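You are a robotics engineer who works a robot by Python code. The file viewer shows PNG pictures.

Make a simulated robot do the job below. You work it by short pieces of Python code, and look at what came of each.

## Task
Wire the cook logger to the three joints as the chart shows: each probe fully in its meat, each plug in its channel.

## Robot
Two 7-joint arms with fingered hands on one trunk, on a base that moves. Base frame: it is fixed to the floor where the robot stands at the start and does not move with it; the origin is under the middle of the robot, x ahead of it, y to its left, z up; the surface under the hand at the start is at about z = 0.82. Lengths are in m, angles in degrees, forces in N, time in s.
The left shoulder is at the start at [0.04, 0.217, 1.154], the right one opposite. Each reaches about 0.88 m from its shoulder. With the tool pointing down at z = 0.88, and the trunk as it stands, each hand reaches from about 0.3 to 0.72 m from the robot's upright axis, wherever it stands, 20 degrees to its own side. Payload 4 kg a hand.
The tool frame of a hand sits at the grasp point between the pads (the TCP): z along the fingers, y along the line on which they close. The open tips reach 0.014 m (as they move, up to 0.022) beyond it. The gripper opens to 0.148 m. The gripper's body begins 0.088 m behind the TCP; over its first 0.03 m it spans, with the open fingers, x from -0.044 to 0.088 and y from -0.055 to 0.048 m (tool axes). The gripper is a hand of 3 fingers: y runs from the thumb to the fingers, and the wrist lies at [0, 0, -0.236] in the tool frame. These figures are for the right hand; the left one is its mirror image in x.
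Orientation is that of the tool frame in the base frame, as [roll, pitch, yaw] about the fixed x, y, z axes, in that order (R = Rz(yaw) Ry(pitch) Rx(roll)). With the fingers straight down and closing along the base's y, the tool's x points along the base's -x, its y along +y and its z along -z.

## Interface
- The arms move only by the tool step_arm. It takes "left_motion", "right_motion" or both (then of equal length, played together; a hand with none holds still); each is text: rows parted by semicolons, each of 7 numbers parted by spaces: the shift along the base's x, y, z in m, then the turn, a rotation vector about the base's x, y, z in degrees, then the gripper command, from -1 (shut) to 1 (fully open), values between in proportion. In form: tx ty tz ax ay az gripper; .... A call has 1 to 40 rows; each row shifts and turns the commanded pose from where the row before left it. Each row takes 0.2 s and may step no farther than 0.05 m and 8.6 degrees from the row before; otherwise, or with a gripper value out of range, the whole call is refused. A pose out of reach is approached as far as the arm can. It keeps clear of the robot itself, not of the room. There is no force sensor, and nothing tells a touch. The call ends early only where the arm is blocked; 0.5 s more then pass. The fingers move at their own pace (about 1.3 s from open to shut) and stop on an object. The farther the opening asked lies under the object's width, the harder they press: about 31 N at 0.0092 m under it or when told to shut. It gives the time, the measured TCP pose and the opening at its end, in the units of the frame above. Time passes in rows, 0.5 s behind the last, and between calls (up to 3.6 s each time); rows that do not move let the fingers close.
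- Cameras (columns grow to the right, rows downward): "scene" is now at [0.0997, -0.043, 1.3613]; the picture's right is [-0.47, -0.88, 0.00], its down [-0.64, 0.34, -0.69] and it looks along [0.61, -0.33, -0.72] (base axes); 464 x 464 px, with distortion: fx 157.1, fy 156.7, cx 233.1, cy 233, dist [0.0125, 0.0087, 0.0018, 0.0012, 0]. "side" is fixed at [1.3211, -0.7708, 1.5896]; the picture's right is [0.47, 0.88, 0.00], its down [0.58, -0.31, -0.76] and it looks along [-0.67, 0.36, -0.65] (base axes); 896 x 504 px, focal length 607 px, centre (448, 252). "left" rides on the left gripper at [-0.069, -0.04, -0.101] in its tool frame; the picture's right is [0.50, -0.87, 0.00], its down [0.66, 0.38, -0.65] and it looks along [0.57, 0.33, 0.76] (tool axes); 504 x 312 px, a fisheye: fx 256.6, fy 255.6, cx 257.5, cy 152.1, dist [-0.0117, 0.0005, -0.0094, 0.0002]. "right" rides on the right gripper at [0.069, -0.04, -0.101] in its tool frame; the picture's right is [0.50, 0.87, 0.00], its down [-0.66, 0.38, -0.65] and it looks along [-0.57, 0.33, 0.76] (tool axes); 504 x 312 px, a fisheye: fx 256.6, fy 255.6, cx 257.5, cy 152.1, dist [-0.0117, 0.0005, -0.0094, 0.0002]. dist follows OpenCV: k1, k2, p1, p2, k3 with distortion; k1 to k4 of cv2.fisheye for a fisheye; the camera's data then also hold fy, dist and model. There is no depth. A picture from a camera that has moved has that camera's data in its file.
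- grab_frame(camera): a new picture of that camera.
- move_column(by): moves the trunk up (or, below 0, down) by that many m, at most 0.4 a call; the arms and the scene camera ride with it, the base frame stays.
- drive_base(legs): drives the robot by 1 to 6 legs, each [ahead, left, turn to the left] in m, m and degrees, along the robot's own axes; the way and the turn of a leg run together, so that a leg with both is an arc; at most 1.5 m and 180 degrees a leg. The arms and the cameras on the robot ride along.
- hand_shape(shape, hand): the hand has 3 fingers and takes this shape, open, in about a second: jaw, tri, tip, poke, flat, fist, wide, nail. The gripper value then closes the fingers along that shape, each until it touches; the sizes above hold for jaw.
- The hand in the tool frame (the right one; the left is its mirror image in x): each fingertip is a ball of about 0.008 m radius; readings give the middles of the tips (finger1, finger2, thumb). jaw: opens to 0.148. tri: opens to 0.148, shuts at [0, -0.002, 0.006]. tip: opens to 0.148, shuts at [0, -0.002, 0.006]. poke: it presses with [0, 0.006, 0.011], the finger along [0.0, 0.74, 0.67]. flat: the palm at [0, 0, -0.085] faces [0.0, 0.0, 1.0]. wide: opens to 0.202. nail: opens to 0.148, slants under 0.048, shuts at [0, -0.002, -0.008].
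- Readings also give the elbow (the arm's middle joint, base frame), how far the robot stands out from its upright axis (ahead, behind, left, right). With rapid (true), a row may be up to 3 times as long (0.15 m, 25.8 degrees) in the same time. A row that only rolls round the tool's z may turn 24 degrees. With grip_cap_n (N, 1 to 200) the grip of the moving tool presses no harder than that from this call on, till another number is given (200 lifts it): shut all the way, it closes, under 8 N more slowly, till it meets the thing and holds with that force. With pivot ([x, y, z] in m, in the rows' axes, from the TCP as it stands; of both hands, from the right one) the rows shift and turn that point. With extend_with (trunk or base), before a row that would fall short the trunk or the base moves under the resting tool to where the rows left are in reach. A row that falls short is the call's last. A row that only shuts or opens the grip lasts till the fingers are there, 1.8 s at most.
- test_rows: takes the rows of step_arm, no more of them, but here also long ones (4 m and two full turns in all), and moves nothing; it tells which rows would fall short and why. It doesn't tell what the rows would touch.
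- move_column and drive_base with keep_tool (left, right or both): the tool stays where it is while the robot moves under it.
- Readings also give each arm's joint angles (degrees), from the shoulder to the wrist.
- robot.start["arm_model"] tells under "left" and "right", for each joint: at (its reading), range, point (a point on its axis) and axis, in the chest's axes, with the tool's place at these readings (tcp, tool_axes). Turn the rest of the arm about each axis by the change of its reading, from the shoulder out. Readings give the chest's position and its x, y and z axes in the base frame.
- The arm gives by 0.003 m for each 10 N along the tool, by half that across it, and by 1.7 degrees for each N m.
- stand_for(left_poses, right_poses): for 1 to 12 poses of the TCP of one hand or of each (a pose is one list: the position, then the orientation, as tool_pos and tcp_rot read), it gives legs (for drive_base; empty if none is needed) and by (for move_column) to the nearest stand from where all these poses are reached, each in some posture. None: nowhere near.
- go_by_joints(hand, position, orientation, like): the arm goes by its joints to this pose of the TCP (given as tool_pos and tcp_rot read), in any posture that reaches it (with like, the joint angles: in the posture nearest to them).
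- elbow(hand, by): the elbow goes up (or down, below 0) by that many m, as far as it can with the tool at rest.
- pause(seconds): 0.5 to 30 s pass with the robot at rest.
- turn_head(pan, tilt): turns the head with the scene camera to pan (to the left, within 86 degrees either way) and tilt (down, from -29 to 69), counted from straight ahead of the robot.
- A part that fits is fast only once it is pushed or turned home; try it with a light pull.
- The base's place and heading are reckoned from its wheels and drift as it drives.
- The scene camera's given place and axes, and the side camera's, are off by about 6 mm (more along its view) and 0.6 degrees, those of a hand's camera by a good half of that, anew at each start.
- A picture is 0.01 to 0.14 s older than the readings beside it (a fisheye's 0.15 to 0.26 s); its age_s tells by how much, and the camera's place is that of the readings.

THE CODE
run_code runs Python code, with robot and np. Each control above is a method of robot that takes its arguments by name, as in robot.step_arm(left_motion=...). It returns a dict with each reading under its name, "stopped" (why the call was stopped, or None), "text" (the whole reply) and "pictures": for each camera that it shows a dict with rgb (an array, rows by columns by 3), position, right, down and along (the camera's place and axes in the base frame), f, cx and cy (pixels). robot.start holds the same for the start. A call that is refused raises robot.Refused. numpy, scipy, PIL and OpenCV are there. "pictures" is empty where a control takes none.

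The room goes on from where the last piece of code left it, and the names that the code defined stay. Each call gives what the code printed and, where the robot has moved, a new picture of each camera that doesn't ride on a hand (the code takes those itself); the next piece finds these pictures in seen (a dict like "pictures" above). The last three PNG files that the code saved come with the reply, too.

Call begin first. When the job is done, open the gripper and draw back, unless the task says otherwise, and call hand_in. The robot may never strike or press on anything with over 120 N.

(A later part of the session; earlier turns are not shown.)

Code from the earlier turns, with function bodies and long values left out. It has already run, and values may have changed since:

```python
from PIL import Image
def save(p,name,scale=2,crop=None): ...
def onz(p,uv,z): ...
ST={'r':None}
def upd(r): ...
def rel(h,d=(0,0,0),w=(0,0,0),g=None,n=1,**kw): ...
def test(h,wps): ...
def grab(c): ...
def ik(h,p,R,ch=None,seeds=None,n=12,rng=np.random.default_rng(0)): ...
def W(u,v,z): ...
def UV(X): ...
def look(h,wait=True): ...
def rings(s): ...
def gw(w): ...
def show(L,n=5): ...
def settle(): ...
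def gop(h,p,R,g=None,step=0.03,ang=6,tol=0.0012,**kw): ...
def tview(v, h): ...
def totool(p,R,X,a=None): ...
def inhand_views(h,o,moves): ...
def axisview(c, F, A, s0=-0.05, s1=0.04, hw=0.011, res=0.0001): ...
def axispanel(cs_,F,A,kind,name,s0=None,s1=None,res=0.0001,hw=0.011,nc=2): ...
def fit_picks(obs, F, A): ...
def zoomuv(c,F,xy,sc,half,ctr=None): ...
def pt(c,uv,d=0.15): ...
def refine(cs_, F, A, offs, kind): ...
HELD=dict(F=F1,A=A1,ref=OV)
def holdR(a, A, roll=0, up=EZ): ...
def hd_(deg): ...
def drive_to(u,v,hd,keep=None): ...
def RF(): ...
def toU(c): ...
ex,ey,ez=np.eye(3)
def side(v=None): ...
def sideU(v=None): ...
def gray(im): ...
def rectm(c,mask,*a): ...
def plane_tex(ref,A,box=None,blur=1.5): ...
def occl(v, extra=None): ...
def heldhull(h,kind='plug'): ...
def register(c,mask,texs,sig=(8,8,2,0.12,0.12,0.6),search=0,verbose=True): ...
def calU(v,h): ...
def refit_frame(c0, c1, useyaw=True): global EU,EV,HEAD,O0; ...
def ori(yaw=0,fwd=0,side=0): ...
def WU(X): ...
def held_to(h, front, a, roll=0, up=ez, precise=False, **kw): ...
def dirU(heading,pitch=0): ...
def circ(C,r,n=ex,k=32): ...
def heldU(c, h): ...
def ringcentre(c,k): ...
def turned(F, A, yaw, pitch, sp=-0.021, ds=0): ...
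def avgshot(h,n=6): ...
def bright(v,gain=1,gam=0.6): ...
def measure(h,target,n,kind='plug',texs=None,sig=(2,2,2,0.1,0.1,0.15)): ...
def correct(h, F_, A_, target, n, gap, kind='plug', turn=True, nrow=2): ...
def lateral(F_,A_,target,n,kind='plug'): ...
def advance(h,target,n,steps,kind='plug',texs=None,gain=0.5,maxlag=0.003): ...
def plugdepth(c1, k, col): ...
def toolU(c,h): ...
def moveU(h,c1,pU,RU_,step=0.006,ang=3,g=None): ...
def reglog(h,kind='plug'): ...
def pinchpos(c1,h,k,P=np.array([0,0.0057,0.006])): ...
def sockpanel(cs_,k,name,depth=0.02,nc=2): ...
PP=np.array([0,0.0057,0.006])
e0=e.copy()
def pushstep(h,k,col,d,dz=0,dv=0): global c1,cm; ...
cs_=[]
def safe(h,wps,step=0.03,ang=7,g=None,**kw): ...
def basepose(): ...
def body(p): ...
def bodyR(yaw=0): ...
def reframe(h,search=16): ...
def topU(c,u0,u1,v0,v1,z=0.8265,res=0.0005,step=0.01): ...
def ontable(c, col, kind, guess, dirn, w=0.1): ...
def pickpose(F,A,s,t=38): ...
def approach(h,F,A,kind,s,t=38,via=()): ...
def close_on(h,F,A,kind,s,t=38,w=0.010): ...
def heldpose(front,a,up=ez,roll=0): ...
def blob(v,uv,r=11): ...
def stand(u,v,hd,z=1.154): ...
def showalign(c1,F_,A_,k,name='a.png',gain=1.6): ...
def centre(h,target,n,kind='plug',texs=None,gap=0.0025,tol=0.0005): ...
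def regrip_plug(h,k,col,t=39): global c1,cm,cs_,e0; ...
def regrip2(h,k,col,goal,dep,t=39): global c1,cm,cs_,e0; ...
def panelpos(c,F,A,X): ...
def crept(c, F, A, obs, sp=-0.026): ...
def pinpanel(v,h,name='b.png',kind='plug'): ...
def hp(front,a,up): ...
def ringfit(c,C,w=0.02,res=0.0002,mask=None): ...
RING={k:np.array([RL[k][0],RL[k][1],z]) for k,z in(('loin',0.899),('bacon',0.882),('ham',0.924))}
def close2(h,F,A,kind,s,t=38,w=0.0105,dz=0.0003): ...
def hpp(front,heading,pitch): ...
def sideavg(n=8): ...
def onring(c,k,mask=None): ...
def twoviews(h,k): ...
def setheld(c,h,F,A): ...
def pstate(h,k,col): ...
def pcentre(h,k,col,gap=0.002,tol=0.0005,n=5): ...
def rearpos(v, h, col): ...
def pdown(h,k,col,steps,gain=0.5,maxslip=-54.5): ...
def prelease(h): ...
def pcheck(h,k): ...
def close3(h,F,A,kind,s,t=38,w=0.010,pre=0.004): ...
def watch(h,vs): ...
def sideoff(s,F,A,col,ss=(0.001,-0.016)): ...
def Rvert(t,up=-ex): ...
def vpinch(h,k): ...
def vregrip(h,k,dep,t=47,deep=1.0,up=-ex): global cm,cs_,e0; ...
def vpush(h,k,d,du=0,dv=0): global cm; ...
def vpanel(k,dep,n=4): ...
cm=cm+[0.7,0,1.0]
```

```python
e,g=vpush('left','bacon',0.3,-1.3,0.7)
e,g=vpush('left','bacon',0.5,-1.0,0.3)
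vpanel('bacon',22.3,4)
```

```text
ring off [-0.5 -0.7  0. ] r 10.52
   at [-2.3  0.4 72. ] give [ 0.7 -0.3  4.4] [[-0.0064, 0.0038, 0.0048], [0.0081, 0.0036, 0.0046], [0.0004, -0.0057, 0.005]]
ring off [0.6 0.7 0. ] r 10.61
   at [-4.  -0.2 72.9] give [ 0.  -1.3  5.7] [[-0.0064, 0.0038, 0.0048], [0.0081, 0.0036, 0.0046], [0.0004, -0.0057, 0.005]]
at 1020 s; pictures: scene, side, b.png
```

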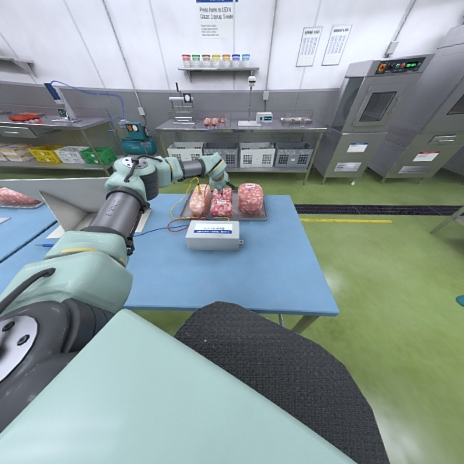

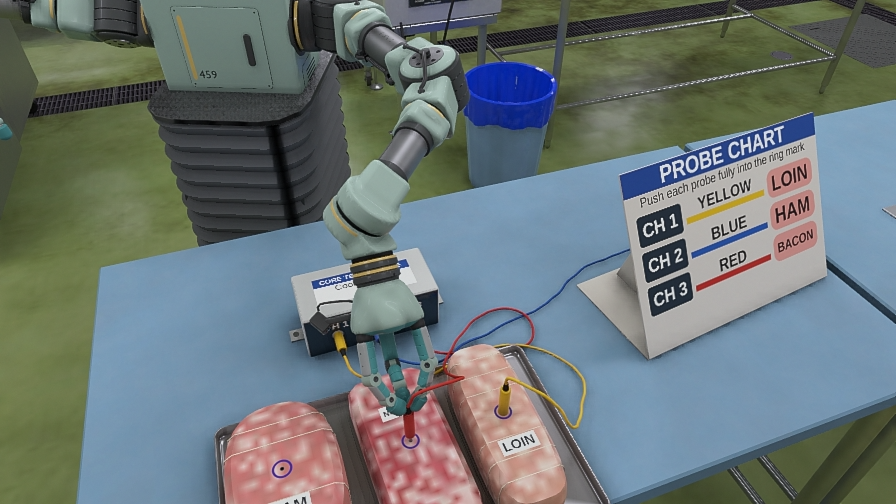

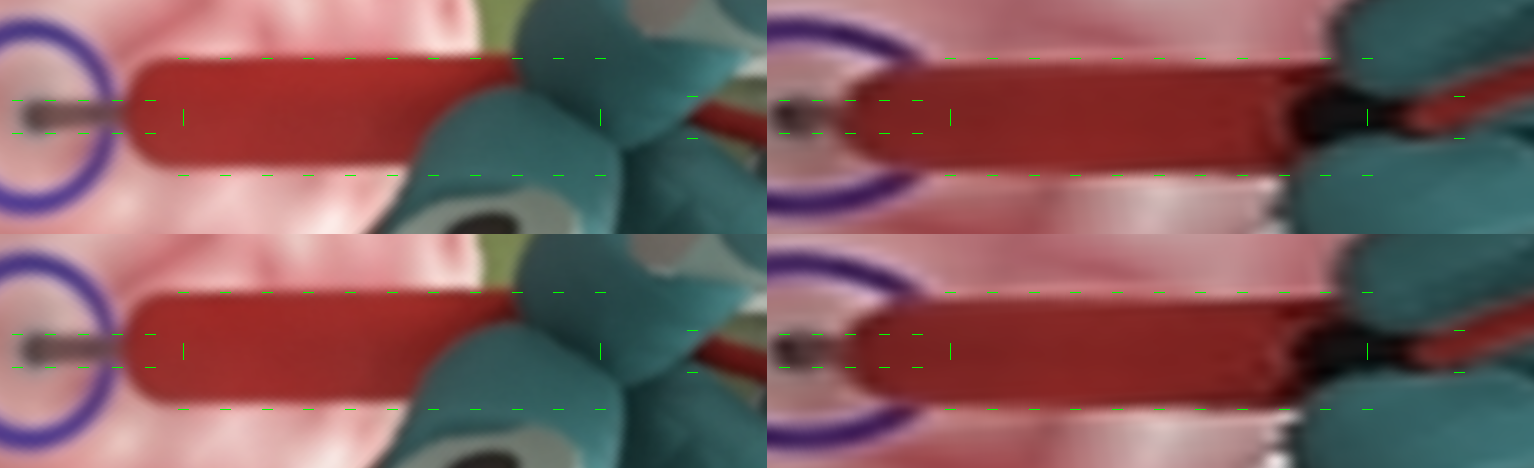

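```python
for i in range(4):
    e,g=vpush('left','bacon',1.5,-0.2 if i<2 else 0,0)
    if g[2]>7.5: break
vpanel('bacon',26,8)
```

```text
ring off [0.8 0.8 0. ] r 10.58
   at [-4.   0.8 69.8] give [ 0.3 -0.2  4.1] [[-0.0064, 0.0038, 0.0048], [0.0081, 0.0036, 0.0046], [0.0004, -0.0057, 0.005]]
ring off [0.7 0.3 0. ] r 10.54
   at [-4.3  1.  67.6] give [ 0.2 -0.1  3.4] [[-0.0064, 0.0038, 0.0048], [0.0081, 0.0036, 0.0046], [0.0004, -0.0057, 0.005]]
ring off [1.  0.6 0. ] r 10.55
   at [-4.4  0.9 66.4] give [ 0.  -0.2  3.7] [[-0.0064, 0.0038, 0.0048], [0.0081, 0.0036, 0.0046], [0.0004, -0.0057, 0.005]]
ring off [0.8 1.4 0. ] r 10.60
   at [-4.4  0.7 65.3] give [ 0.1 -0.3  4.2] [[-0.0082, 0.004, 0.0051], [0.0083, 0.0036, 0.0063], [0.0004, -0.0057, 0.005]]
at 1025 s; pictures: scene, side, b.png
```

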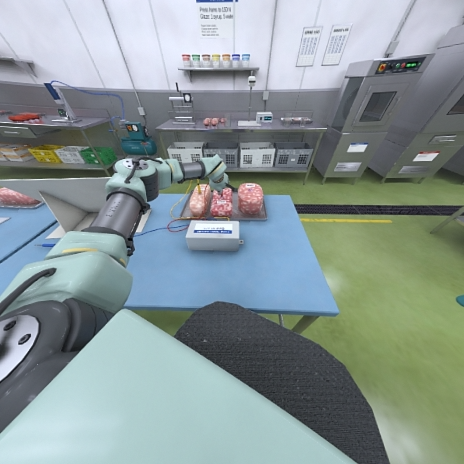

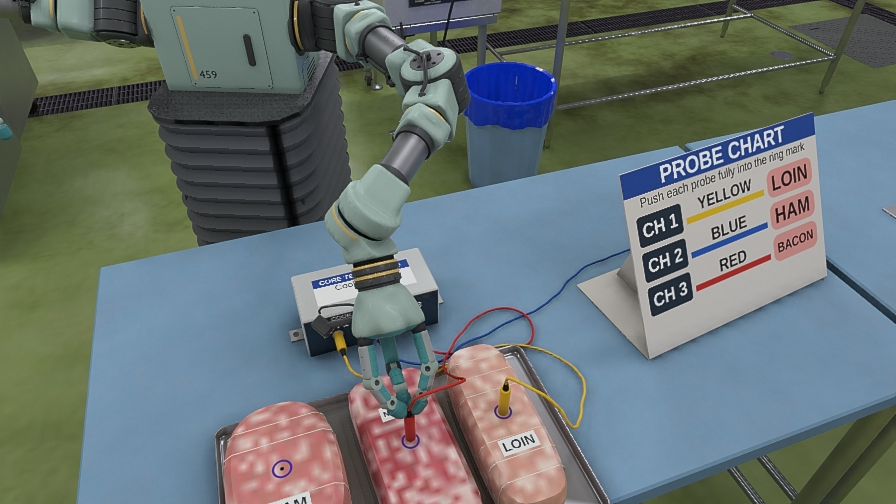

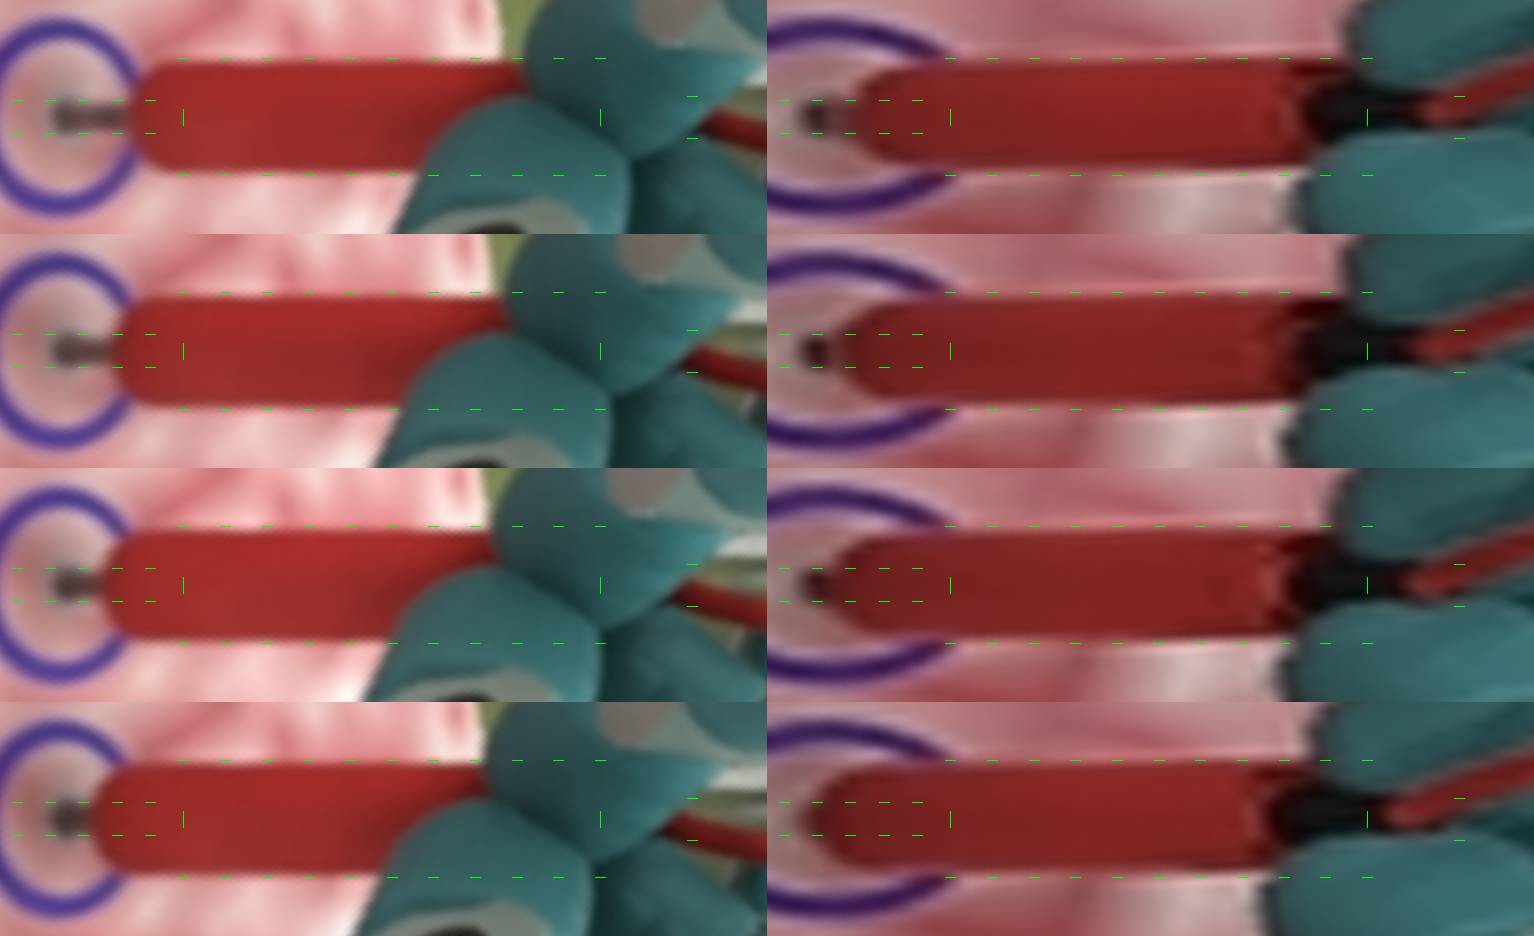

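```python
for i in range(7):
    e,g=vpush('left','bacon',2 if e[2]>58.5 else 1.3,0,0)
    if g[2]>6.3: break
vpanel('bacon',40,8)
```

```text
ring off [1.3 0.1 0. ] r 10.66
   at [-5.1  0.6 64.3] give [-0.6 -0.5  5.2] [[-0.0069, 0.0035, 0.0054], [0.0087, 0.0028, 0.0052], [0.0003, -0.0033, 0.0033]]
ring off [1.3 1.  0. ] r 10.65
   at [-4.8  0.7 61.8] give [-0.4 -0.4  4.7] [[-0.0069, 0.0035, 0.0054], [0.0087, 0.0028, 0.0052], [-0.0001, -0.0027, 0.0024]]
ring off [1. 1. 0.] r 10.60
   at [-4.9  0.7 60.7] give [-0.4 -0.4  5.6] [[-0.0069, 0.0035, 0.0054], [0.0087, 0.0028, 0.0052], [-0.0006, -0.0013, 0.0022]]
ring off [2.1 0.8 0. ] r 10.64
   at [-5.2  0.5 58.7] give [-0.7 -0.5  5.5] [[-0.0069, 0.0035, 0.0054], [0.0087, 0.0028, 0.0052], [-0.0006, -0.0013, 0.0022]]
ring off [0.6 0.1 0. ] r 10.50
   at [-3.7  1.1 56.8] give [0.8 0.  5.6] [[-0.0069, 0.0035, 0.0054], [0.0087, 0.0028, 0.0052], [-0.0003, -0.0009, 0.0008]]
ring off [0.9 0.1 0. ] r 10.57
   at [-4.2  0.8 57.3] give [ 0.2 -0.3  7.4] [[-0.0069, 0.0035, 0.0054], [0.0087, 0.0028, 0.0052], [-0.0003, -0.0009, 0.0008]]
at 1034 s; pictures: scene, side, b.png
```

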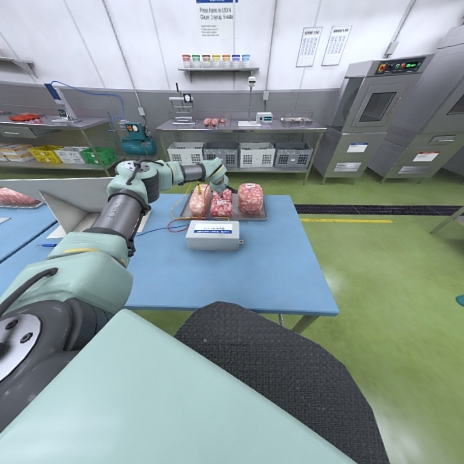

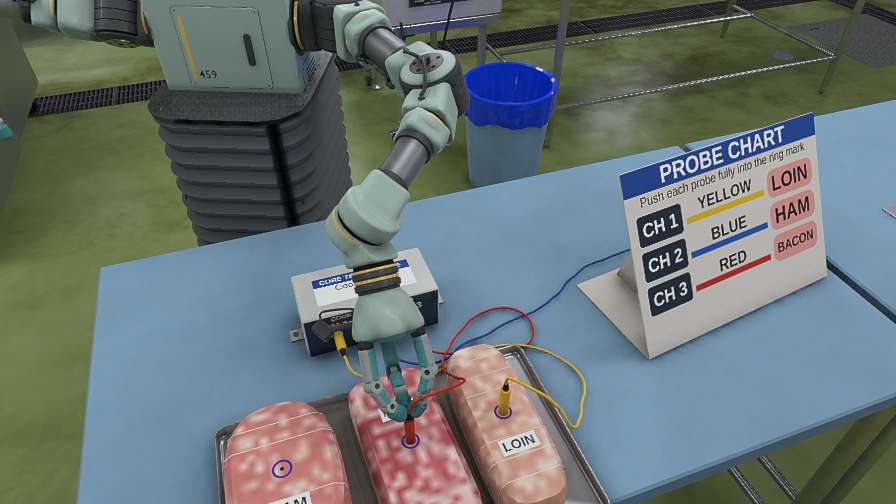

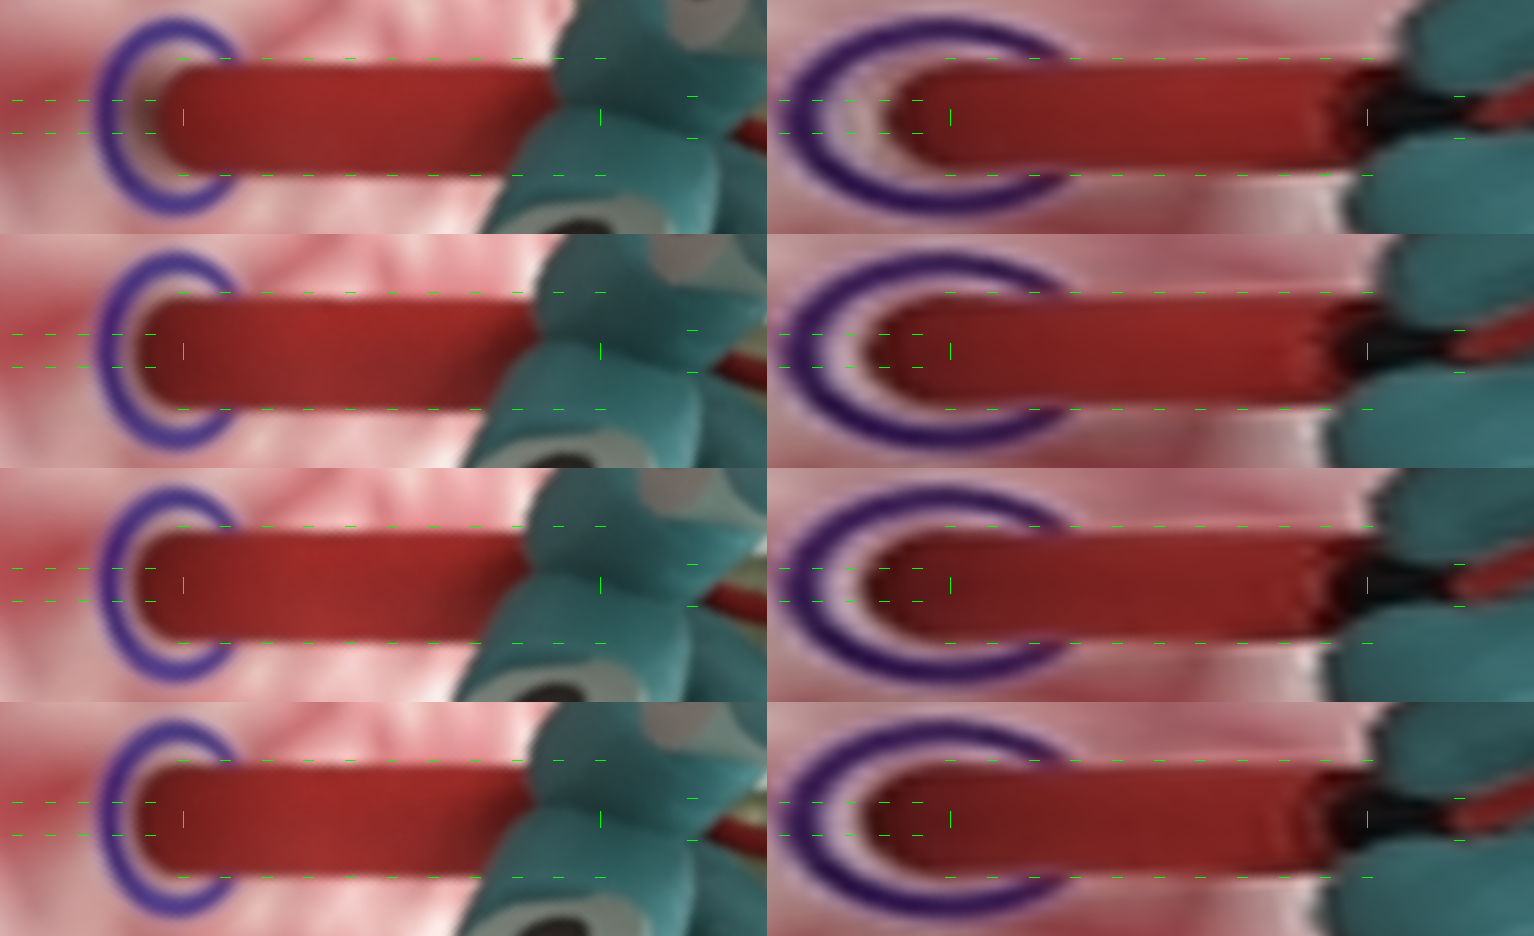

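```python
h='left';rel(h,(0,0,0.007),n=3);rel(h,g=gw(0.026));settle();HELD['hand']=None
rel(h,RF()@np.array([-0.03,-0.004,0.008]),n=5);settle()
c,s=pcheck(h,'bacon');save(c,'a.png',2);save(s,'c.png',4,(320,290,600,480))
```

```text
ring off [0.7 1.  0. ] r 10.55
at 1038 s; pictures: scene, side, b.png, a.png, c.png
```

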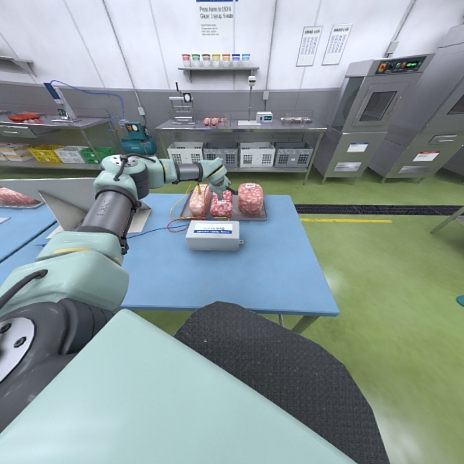

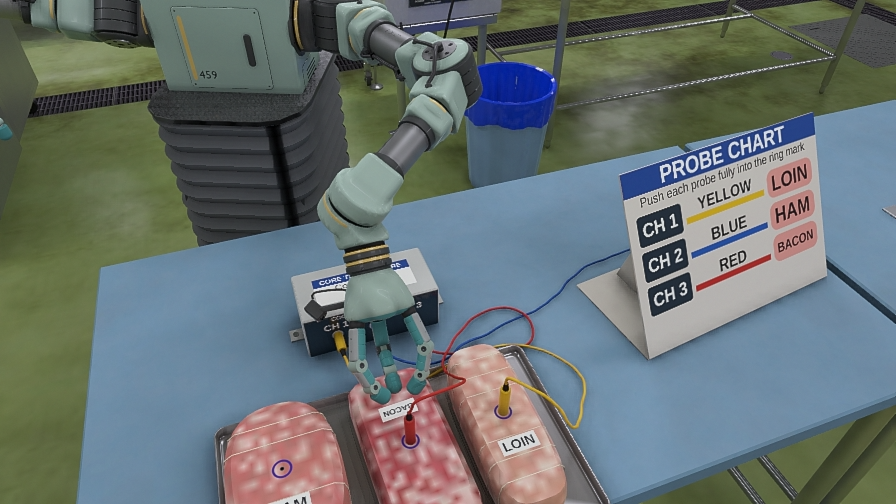

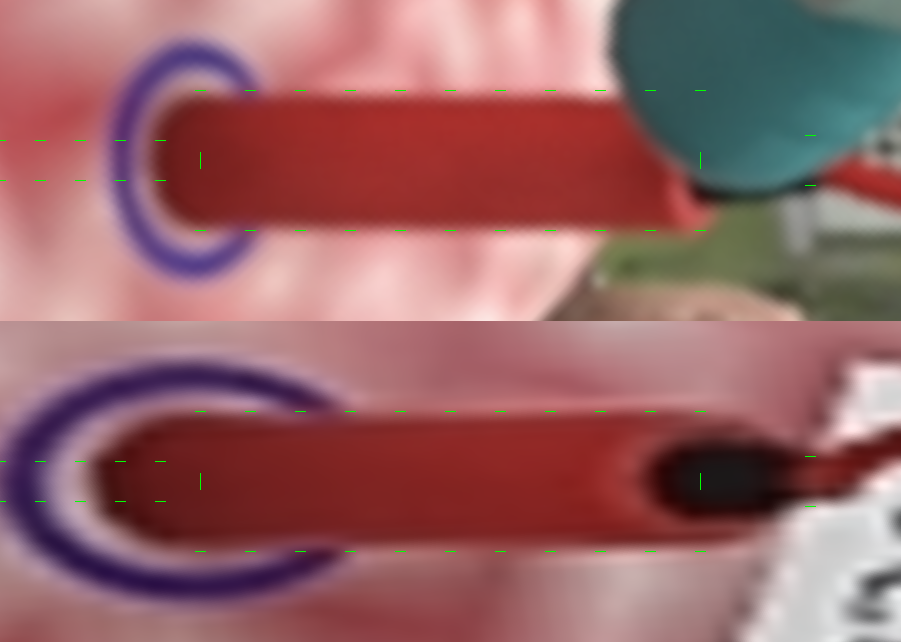

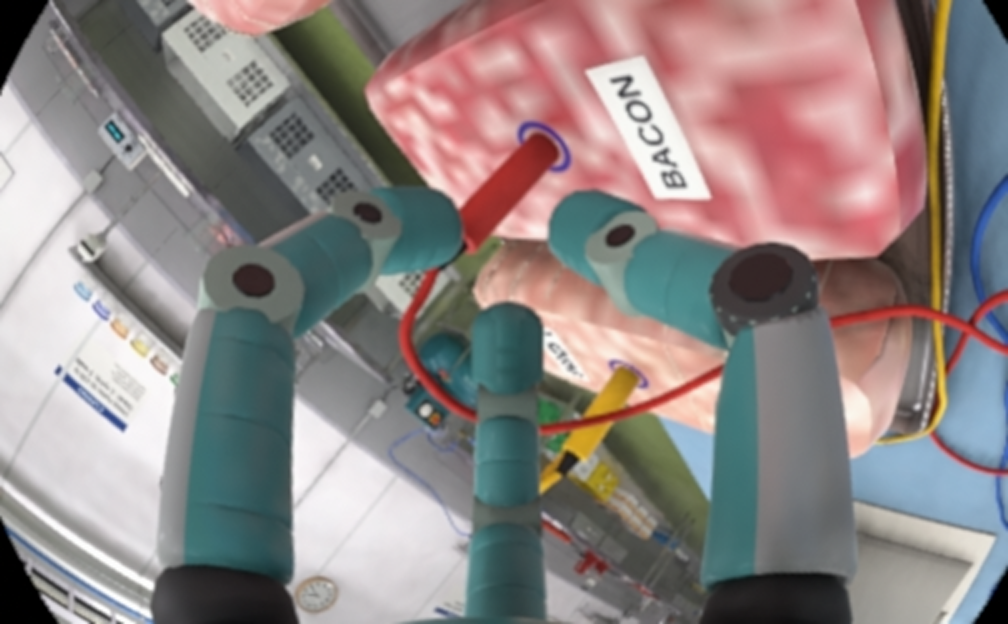

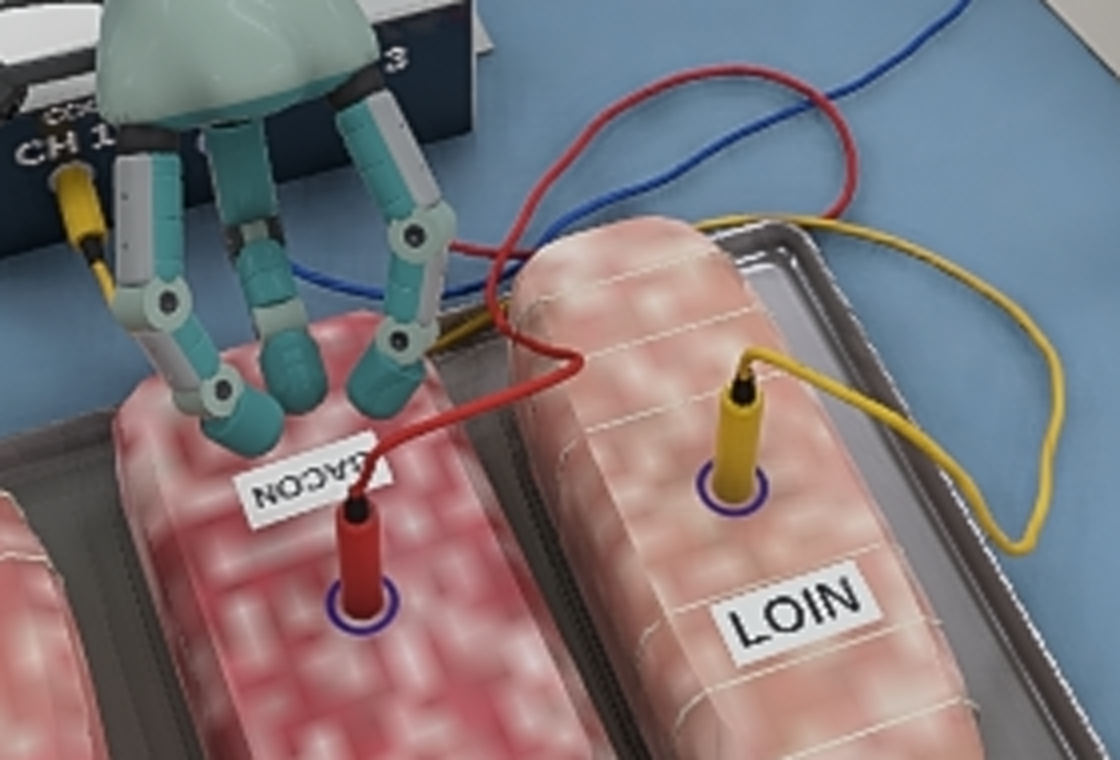

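```python
rel('left',RF()@np.array([-0.04,-0.03,0.03]),n=4);rel('left',RF()@np.array([-0.04,0.0,0.05]),n=3)
wps=[(W(0.40,0.42,1.07),ori(-50,25)),(W(0.34,0.50,1.07),ori(0,5)),(W(0.30,0.56,1.07),ori(60)),(W(0.28,0.60,1.07),ori(120))]
print(safe('left',wps,step=0.035,ang=8));rel('left',g=1)
v=reframe('left');c=calU(v,'left');save(v,'a.png',2)
Image.fromarray(topU(c,0.2,0.65,0.3,0.9,res=0.0006,step=0.025)).save('b.png')
Image.fromarray(topU(sideU(),0.2,0.65,0.3,0.9,res=0.0006,step=0.025)).save('c.png')
```

```text
left [0.282 0.599 1.071] [117.6, 71.0, -96.0, 97.0, -132.0, 139.5, 26.6]
True
reg [-1.91 -0.16  0.26 -0.07  0.02  0.02] ncc 0.956 [8377]
frame [ 0.2919 -0.9483  0.    ] -7.0708703428901485
at 1051 s; pictures: scene, side, a.png, b.png, c.png
```

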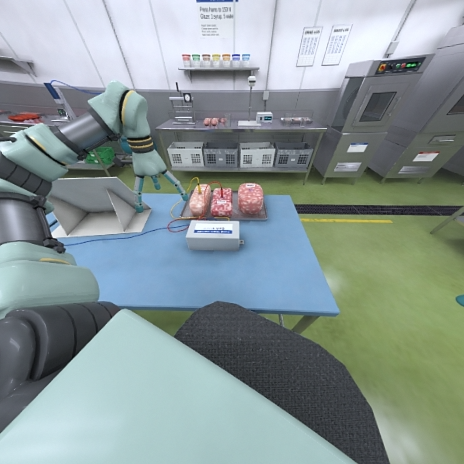

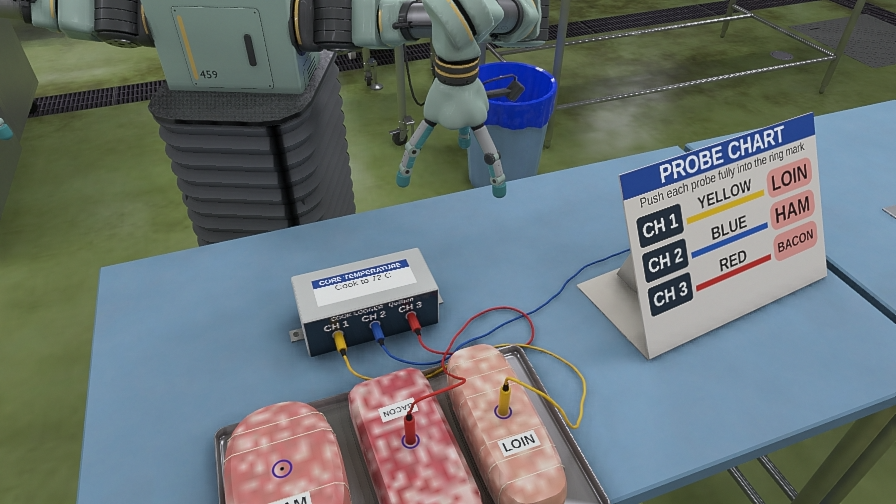

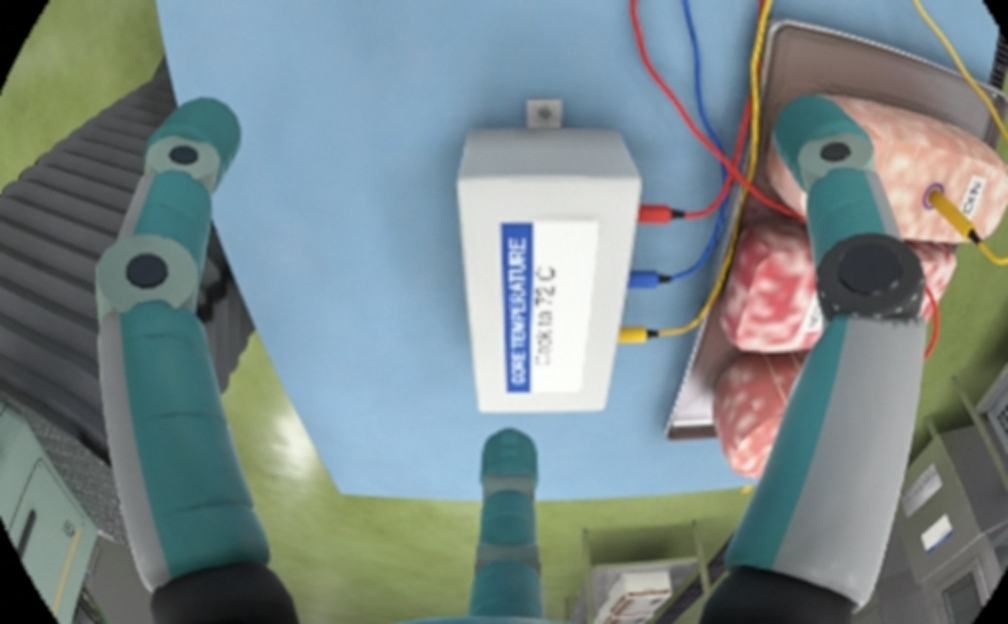

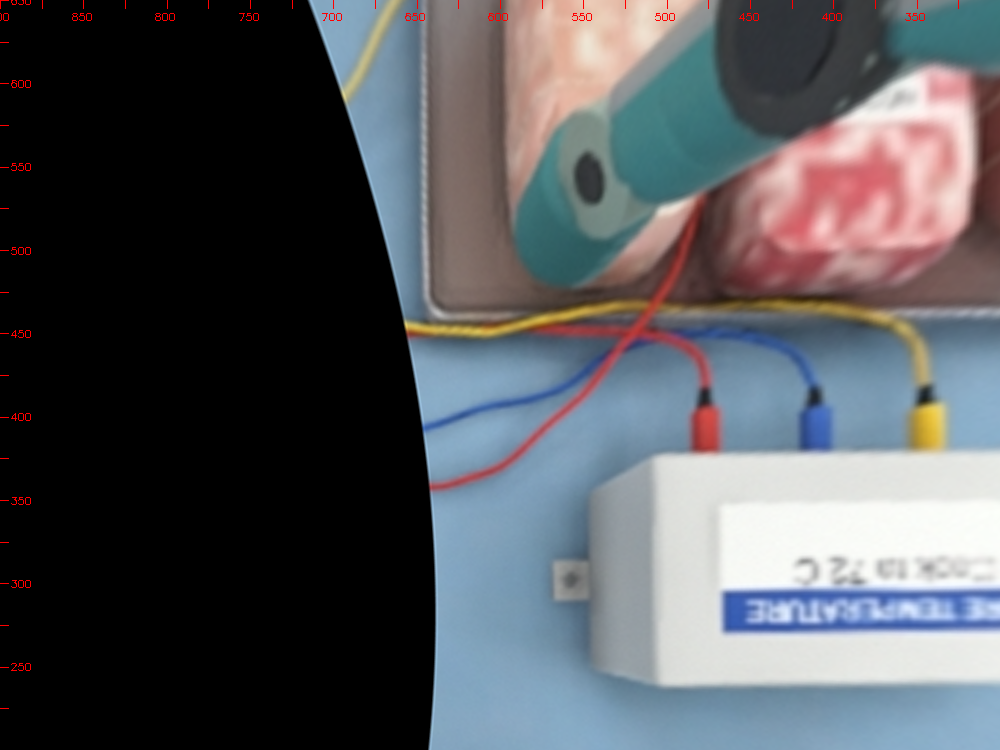

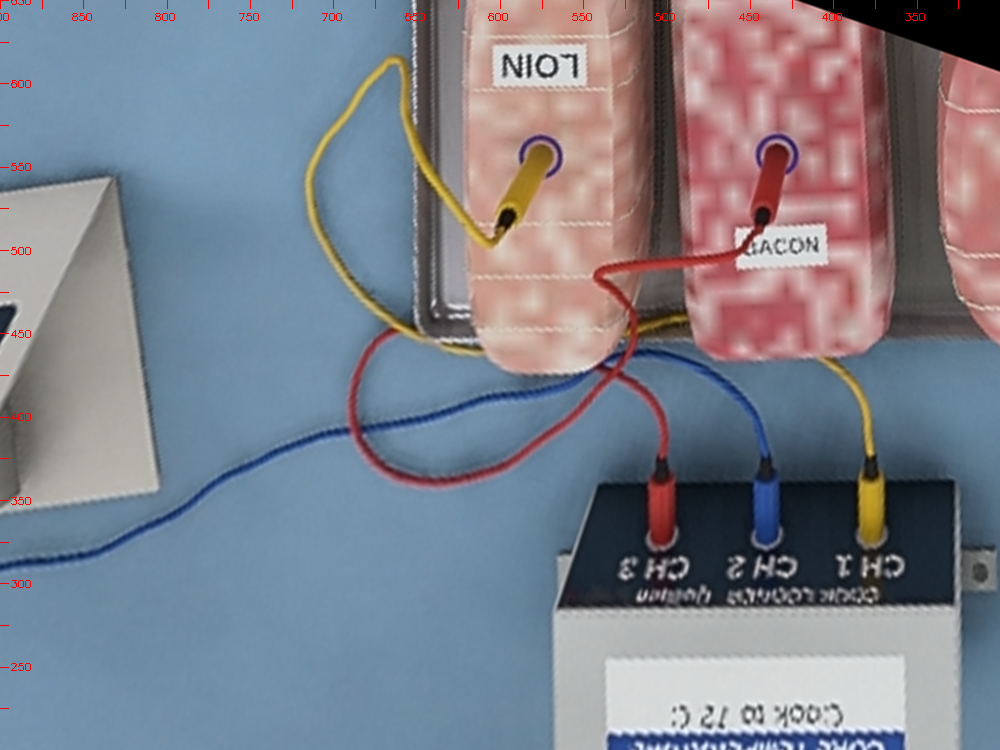

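```python
s=sideU()
for uv in[(508,186),(470,180),(545,175),(400,146),(412,150)]: print(uv,onz(s,uv,0.0).round(2))
print('bin top if 0.6 high',onz(s,(510,85),0.6).round(2),onz(s,(510,85),0.45).round(2))
print(safe('left',[(W(0.17,0.62,1.06),ori(140))]))
upd(robot.turn_head(pan=80,tilt=50));save(grab('scene'),'a.png',2);upd(robot.turn_head(pan=10,tilt=50))
ch=stand(-0.33,0.90,0);tg,Rg=pickpose(np.array([0.2386,1.189,0.827]),ey,0.034)
print(ik('left',tg,Rg,ch=ch,seeds=[[92,24,-115,114,-145,131,134]]))
ch=stand(-0.33,0.84,0);print(ik('left',tg,Rg,ch=ch,seeds=[[92,24,-115,114,-145,131,134]]))
```

```text
(508, 186) [-1.02  1.34  0.  ]
(470, 180) [-1.12  1.19  0.  ]
(545, 175) [-1.05  1.53  0.  ]
(400, 146) [-1.51  0.97  0.  ]
(412, 150) [-1.46  1.01  0.  ]
bin top if 0.6 high [-0.83  1.21  0.6 ] [-1.11  1.35  0.45]
left [0.171 0.62  1.057] [118.1, 84.3, -89.6, 120.8, -132.2, 147.7, 52.9]
True
[(np.float64(0.0), 22, array([  94.,   15., -125.,   74., -133.,  111.,  113.]), array([0.51 , 0.225, 1.159]))]
[(np.float64(0.0), 22, array([  94.,   22., -125.,   77., -136.,  109.,  111.]), array([0.496, 0.213, 1.161]))]
at 1056 s; pictures: scene, side, a.png
```

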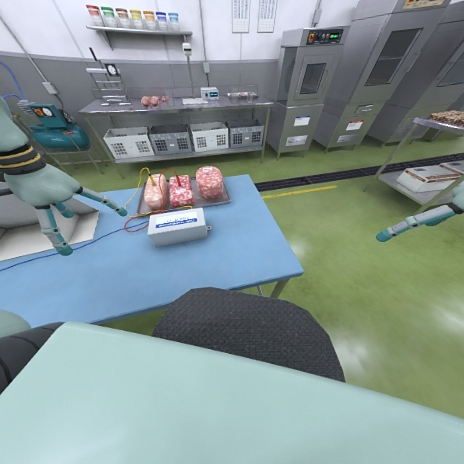

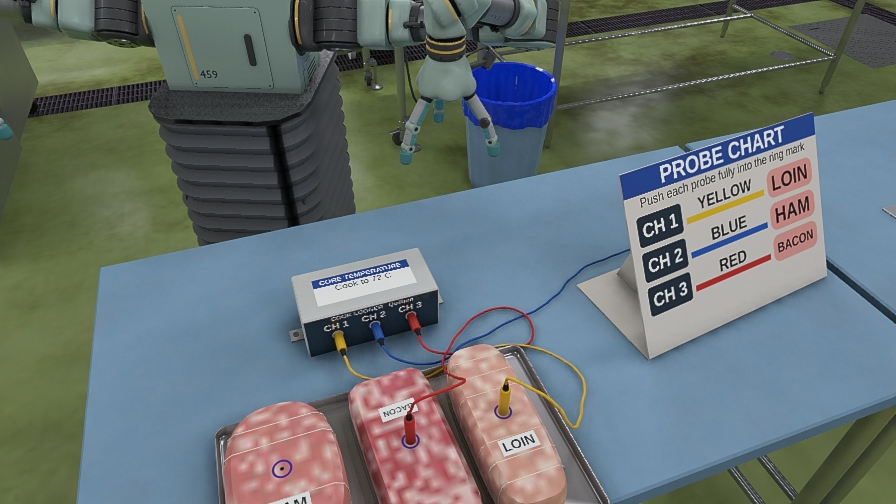

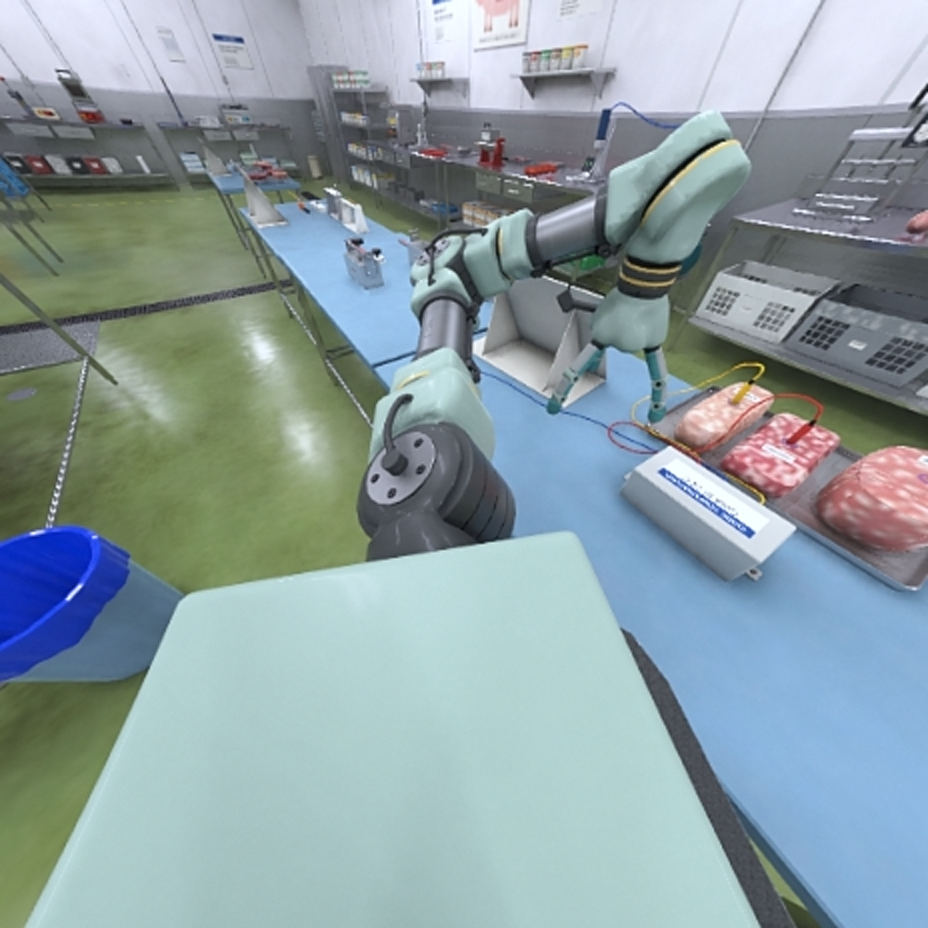

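```python
r=drive_to(-0.32,0.86,-5)
print(safe('left',[(W(0.14,1.18,1.02),ori(170)),(W(0.19,1.17,0.96),ori(180))],step=0.035,ang=8))
v=look('left');c=calU(v,'left');save(v,'a.png',2)
Image.fromarray(topU(c,0.12,0.42,0.95,1.3,res=0.0004,step=0.01)).save('c.png')
F,A=ontable(c,'blue','probe',(0.2386,1.164),ey,w=0.12)
axispanel([c],F,A,'probe','b.png',nc=1,hw=0.024)
```

```text
base (array([-0.3181,  0.8762]), np.float64(-5.129129657109851)) R [0.026 0.482 1.082] [128.4, 68.0, -104.3, 115.6, -114.9, 129.8, 31.8] L [0.033 1.285 1.058]
left [0.189 1.169 0.958] [90.9, 57.9, -82.3, 103.1, -129.5, 121.3, 98.6]
True
blue probe centre [ 249.8 1171.4  827. ] heading 90.0 len 53.7 wid 16.1
at 1063 s; pictures: scene, side, a.png, c.png, b.png
```

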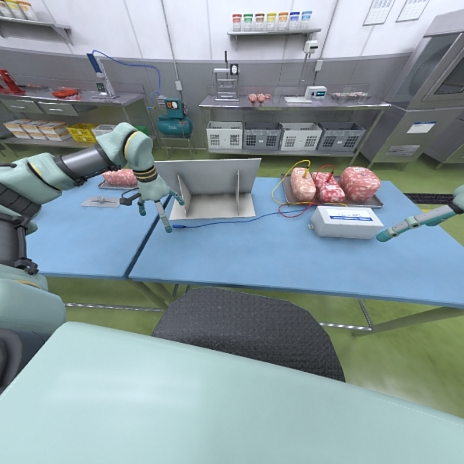

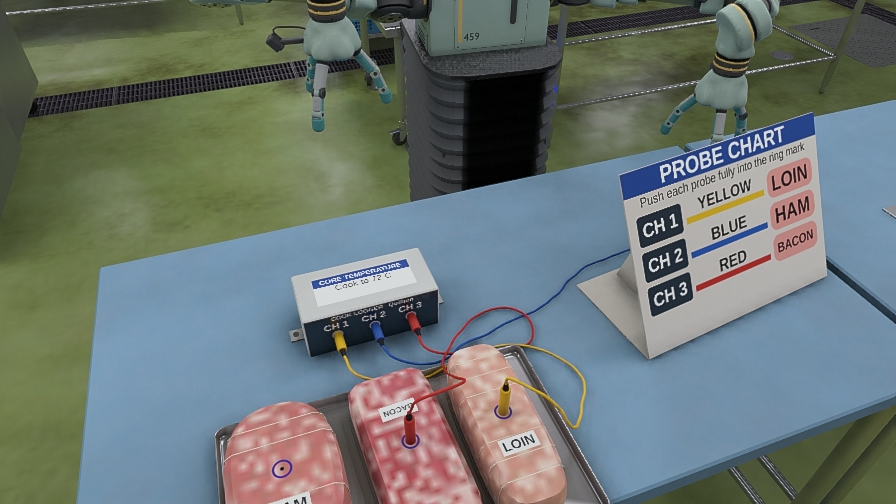

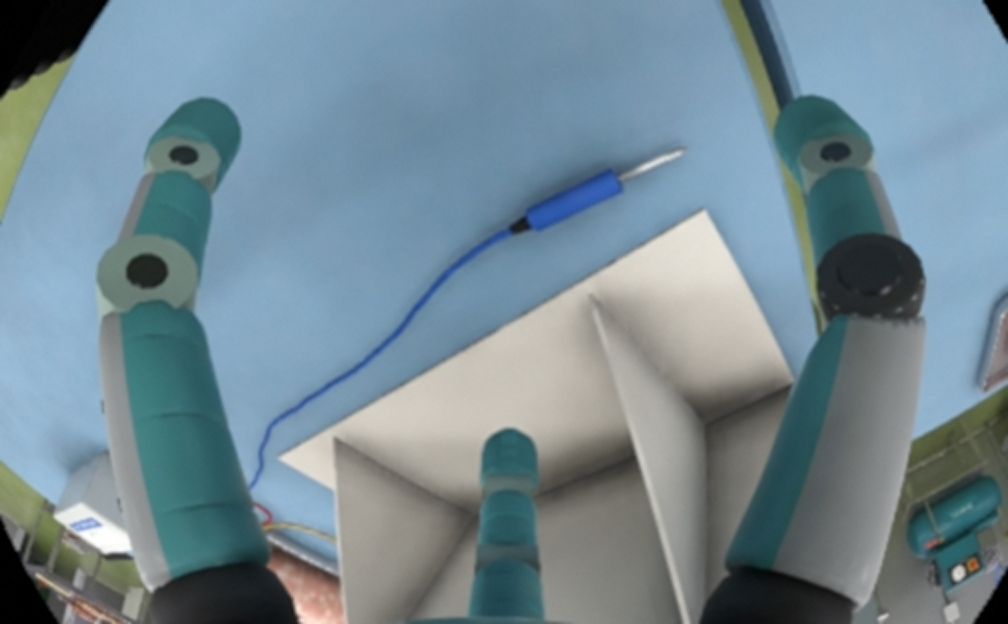

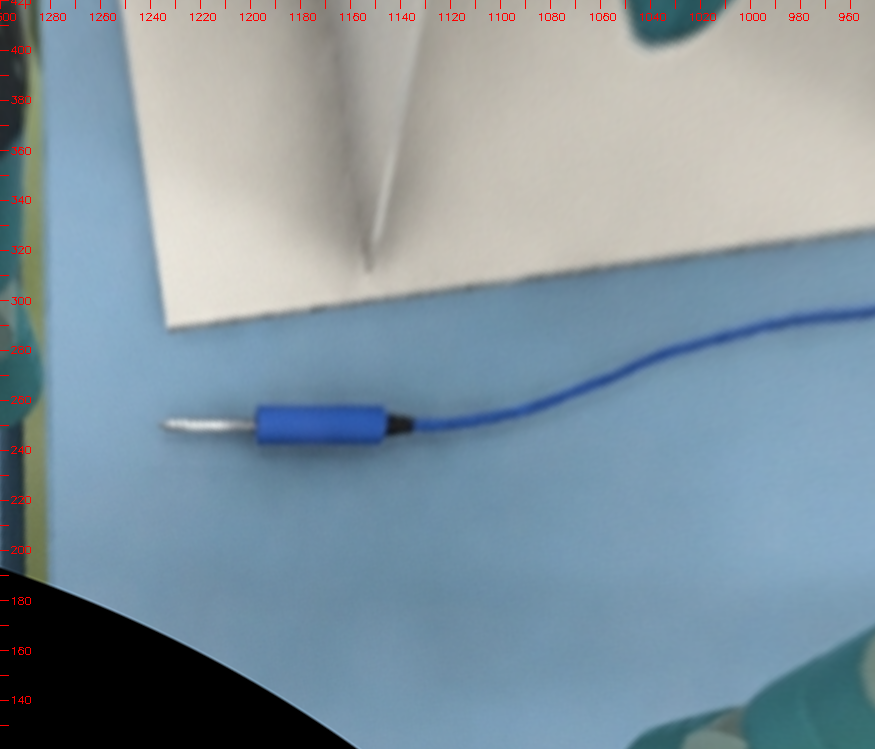

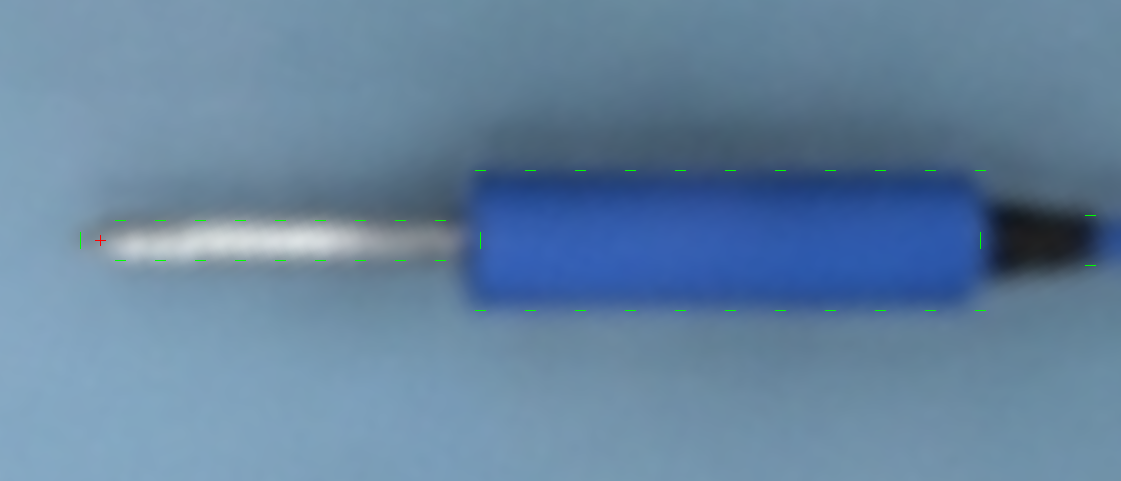

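```python
rel('left',g=gw(0.026));c=approach('left',F,A,'probe',0.034)
print(UV(ST['r']['left_elbow']));save(c,'a.png',2)
```

```text
left uvz [ 249.5 1165.5  853.1] err [-0.3  0.3 -0.6] ang 0.21 w 0.0252 j [91.9, 30.1, -116.4, 84.1, -146.4, 121.1, 109.5]
[0.0859 1.2178 1.1595]
at 1071 s; pictures: scene, side, b.png, a.png
```

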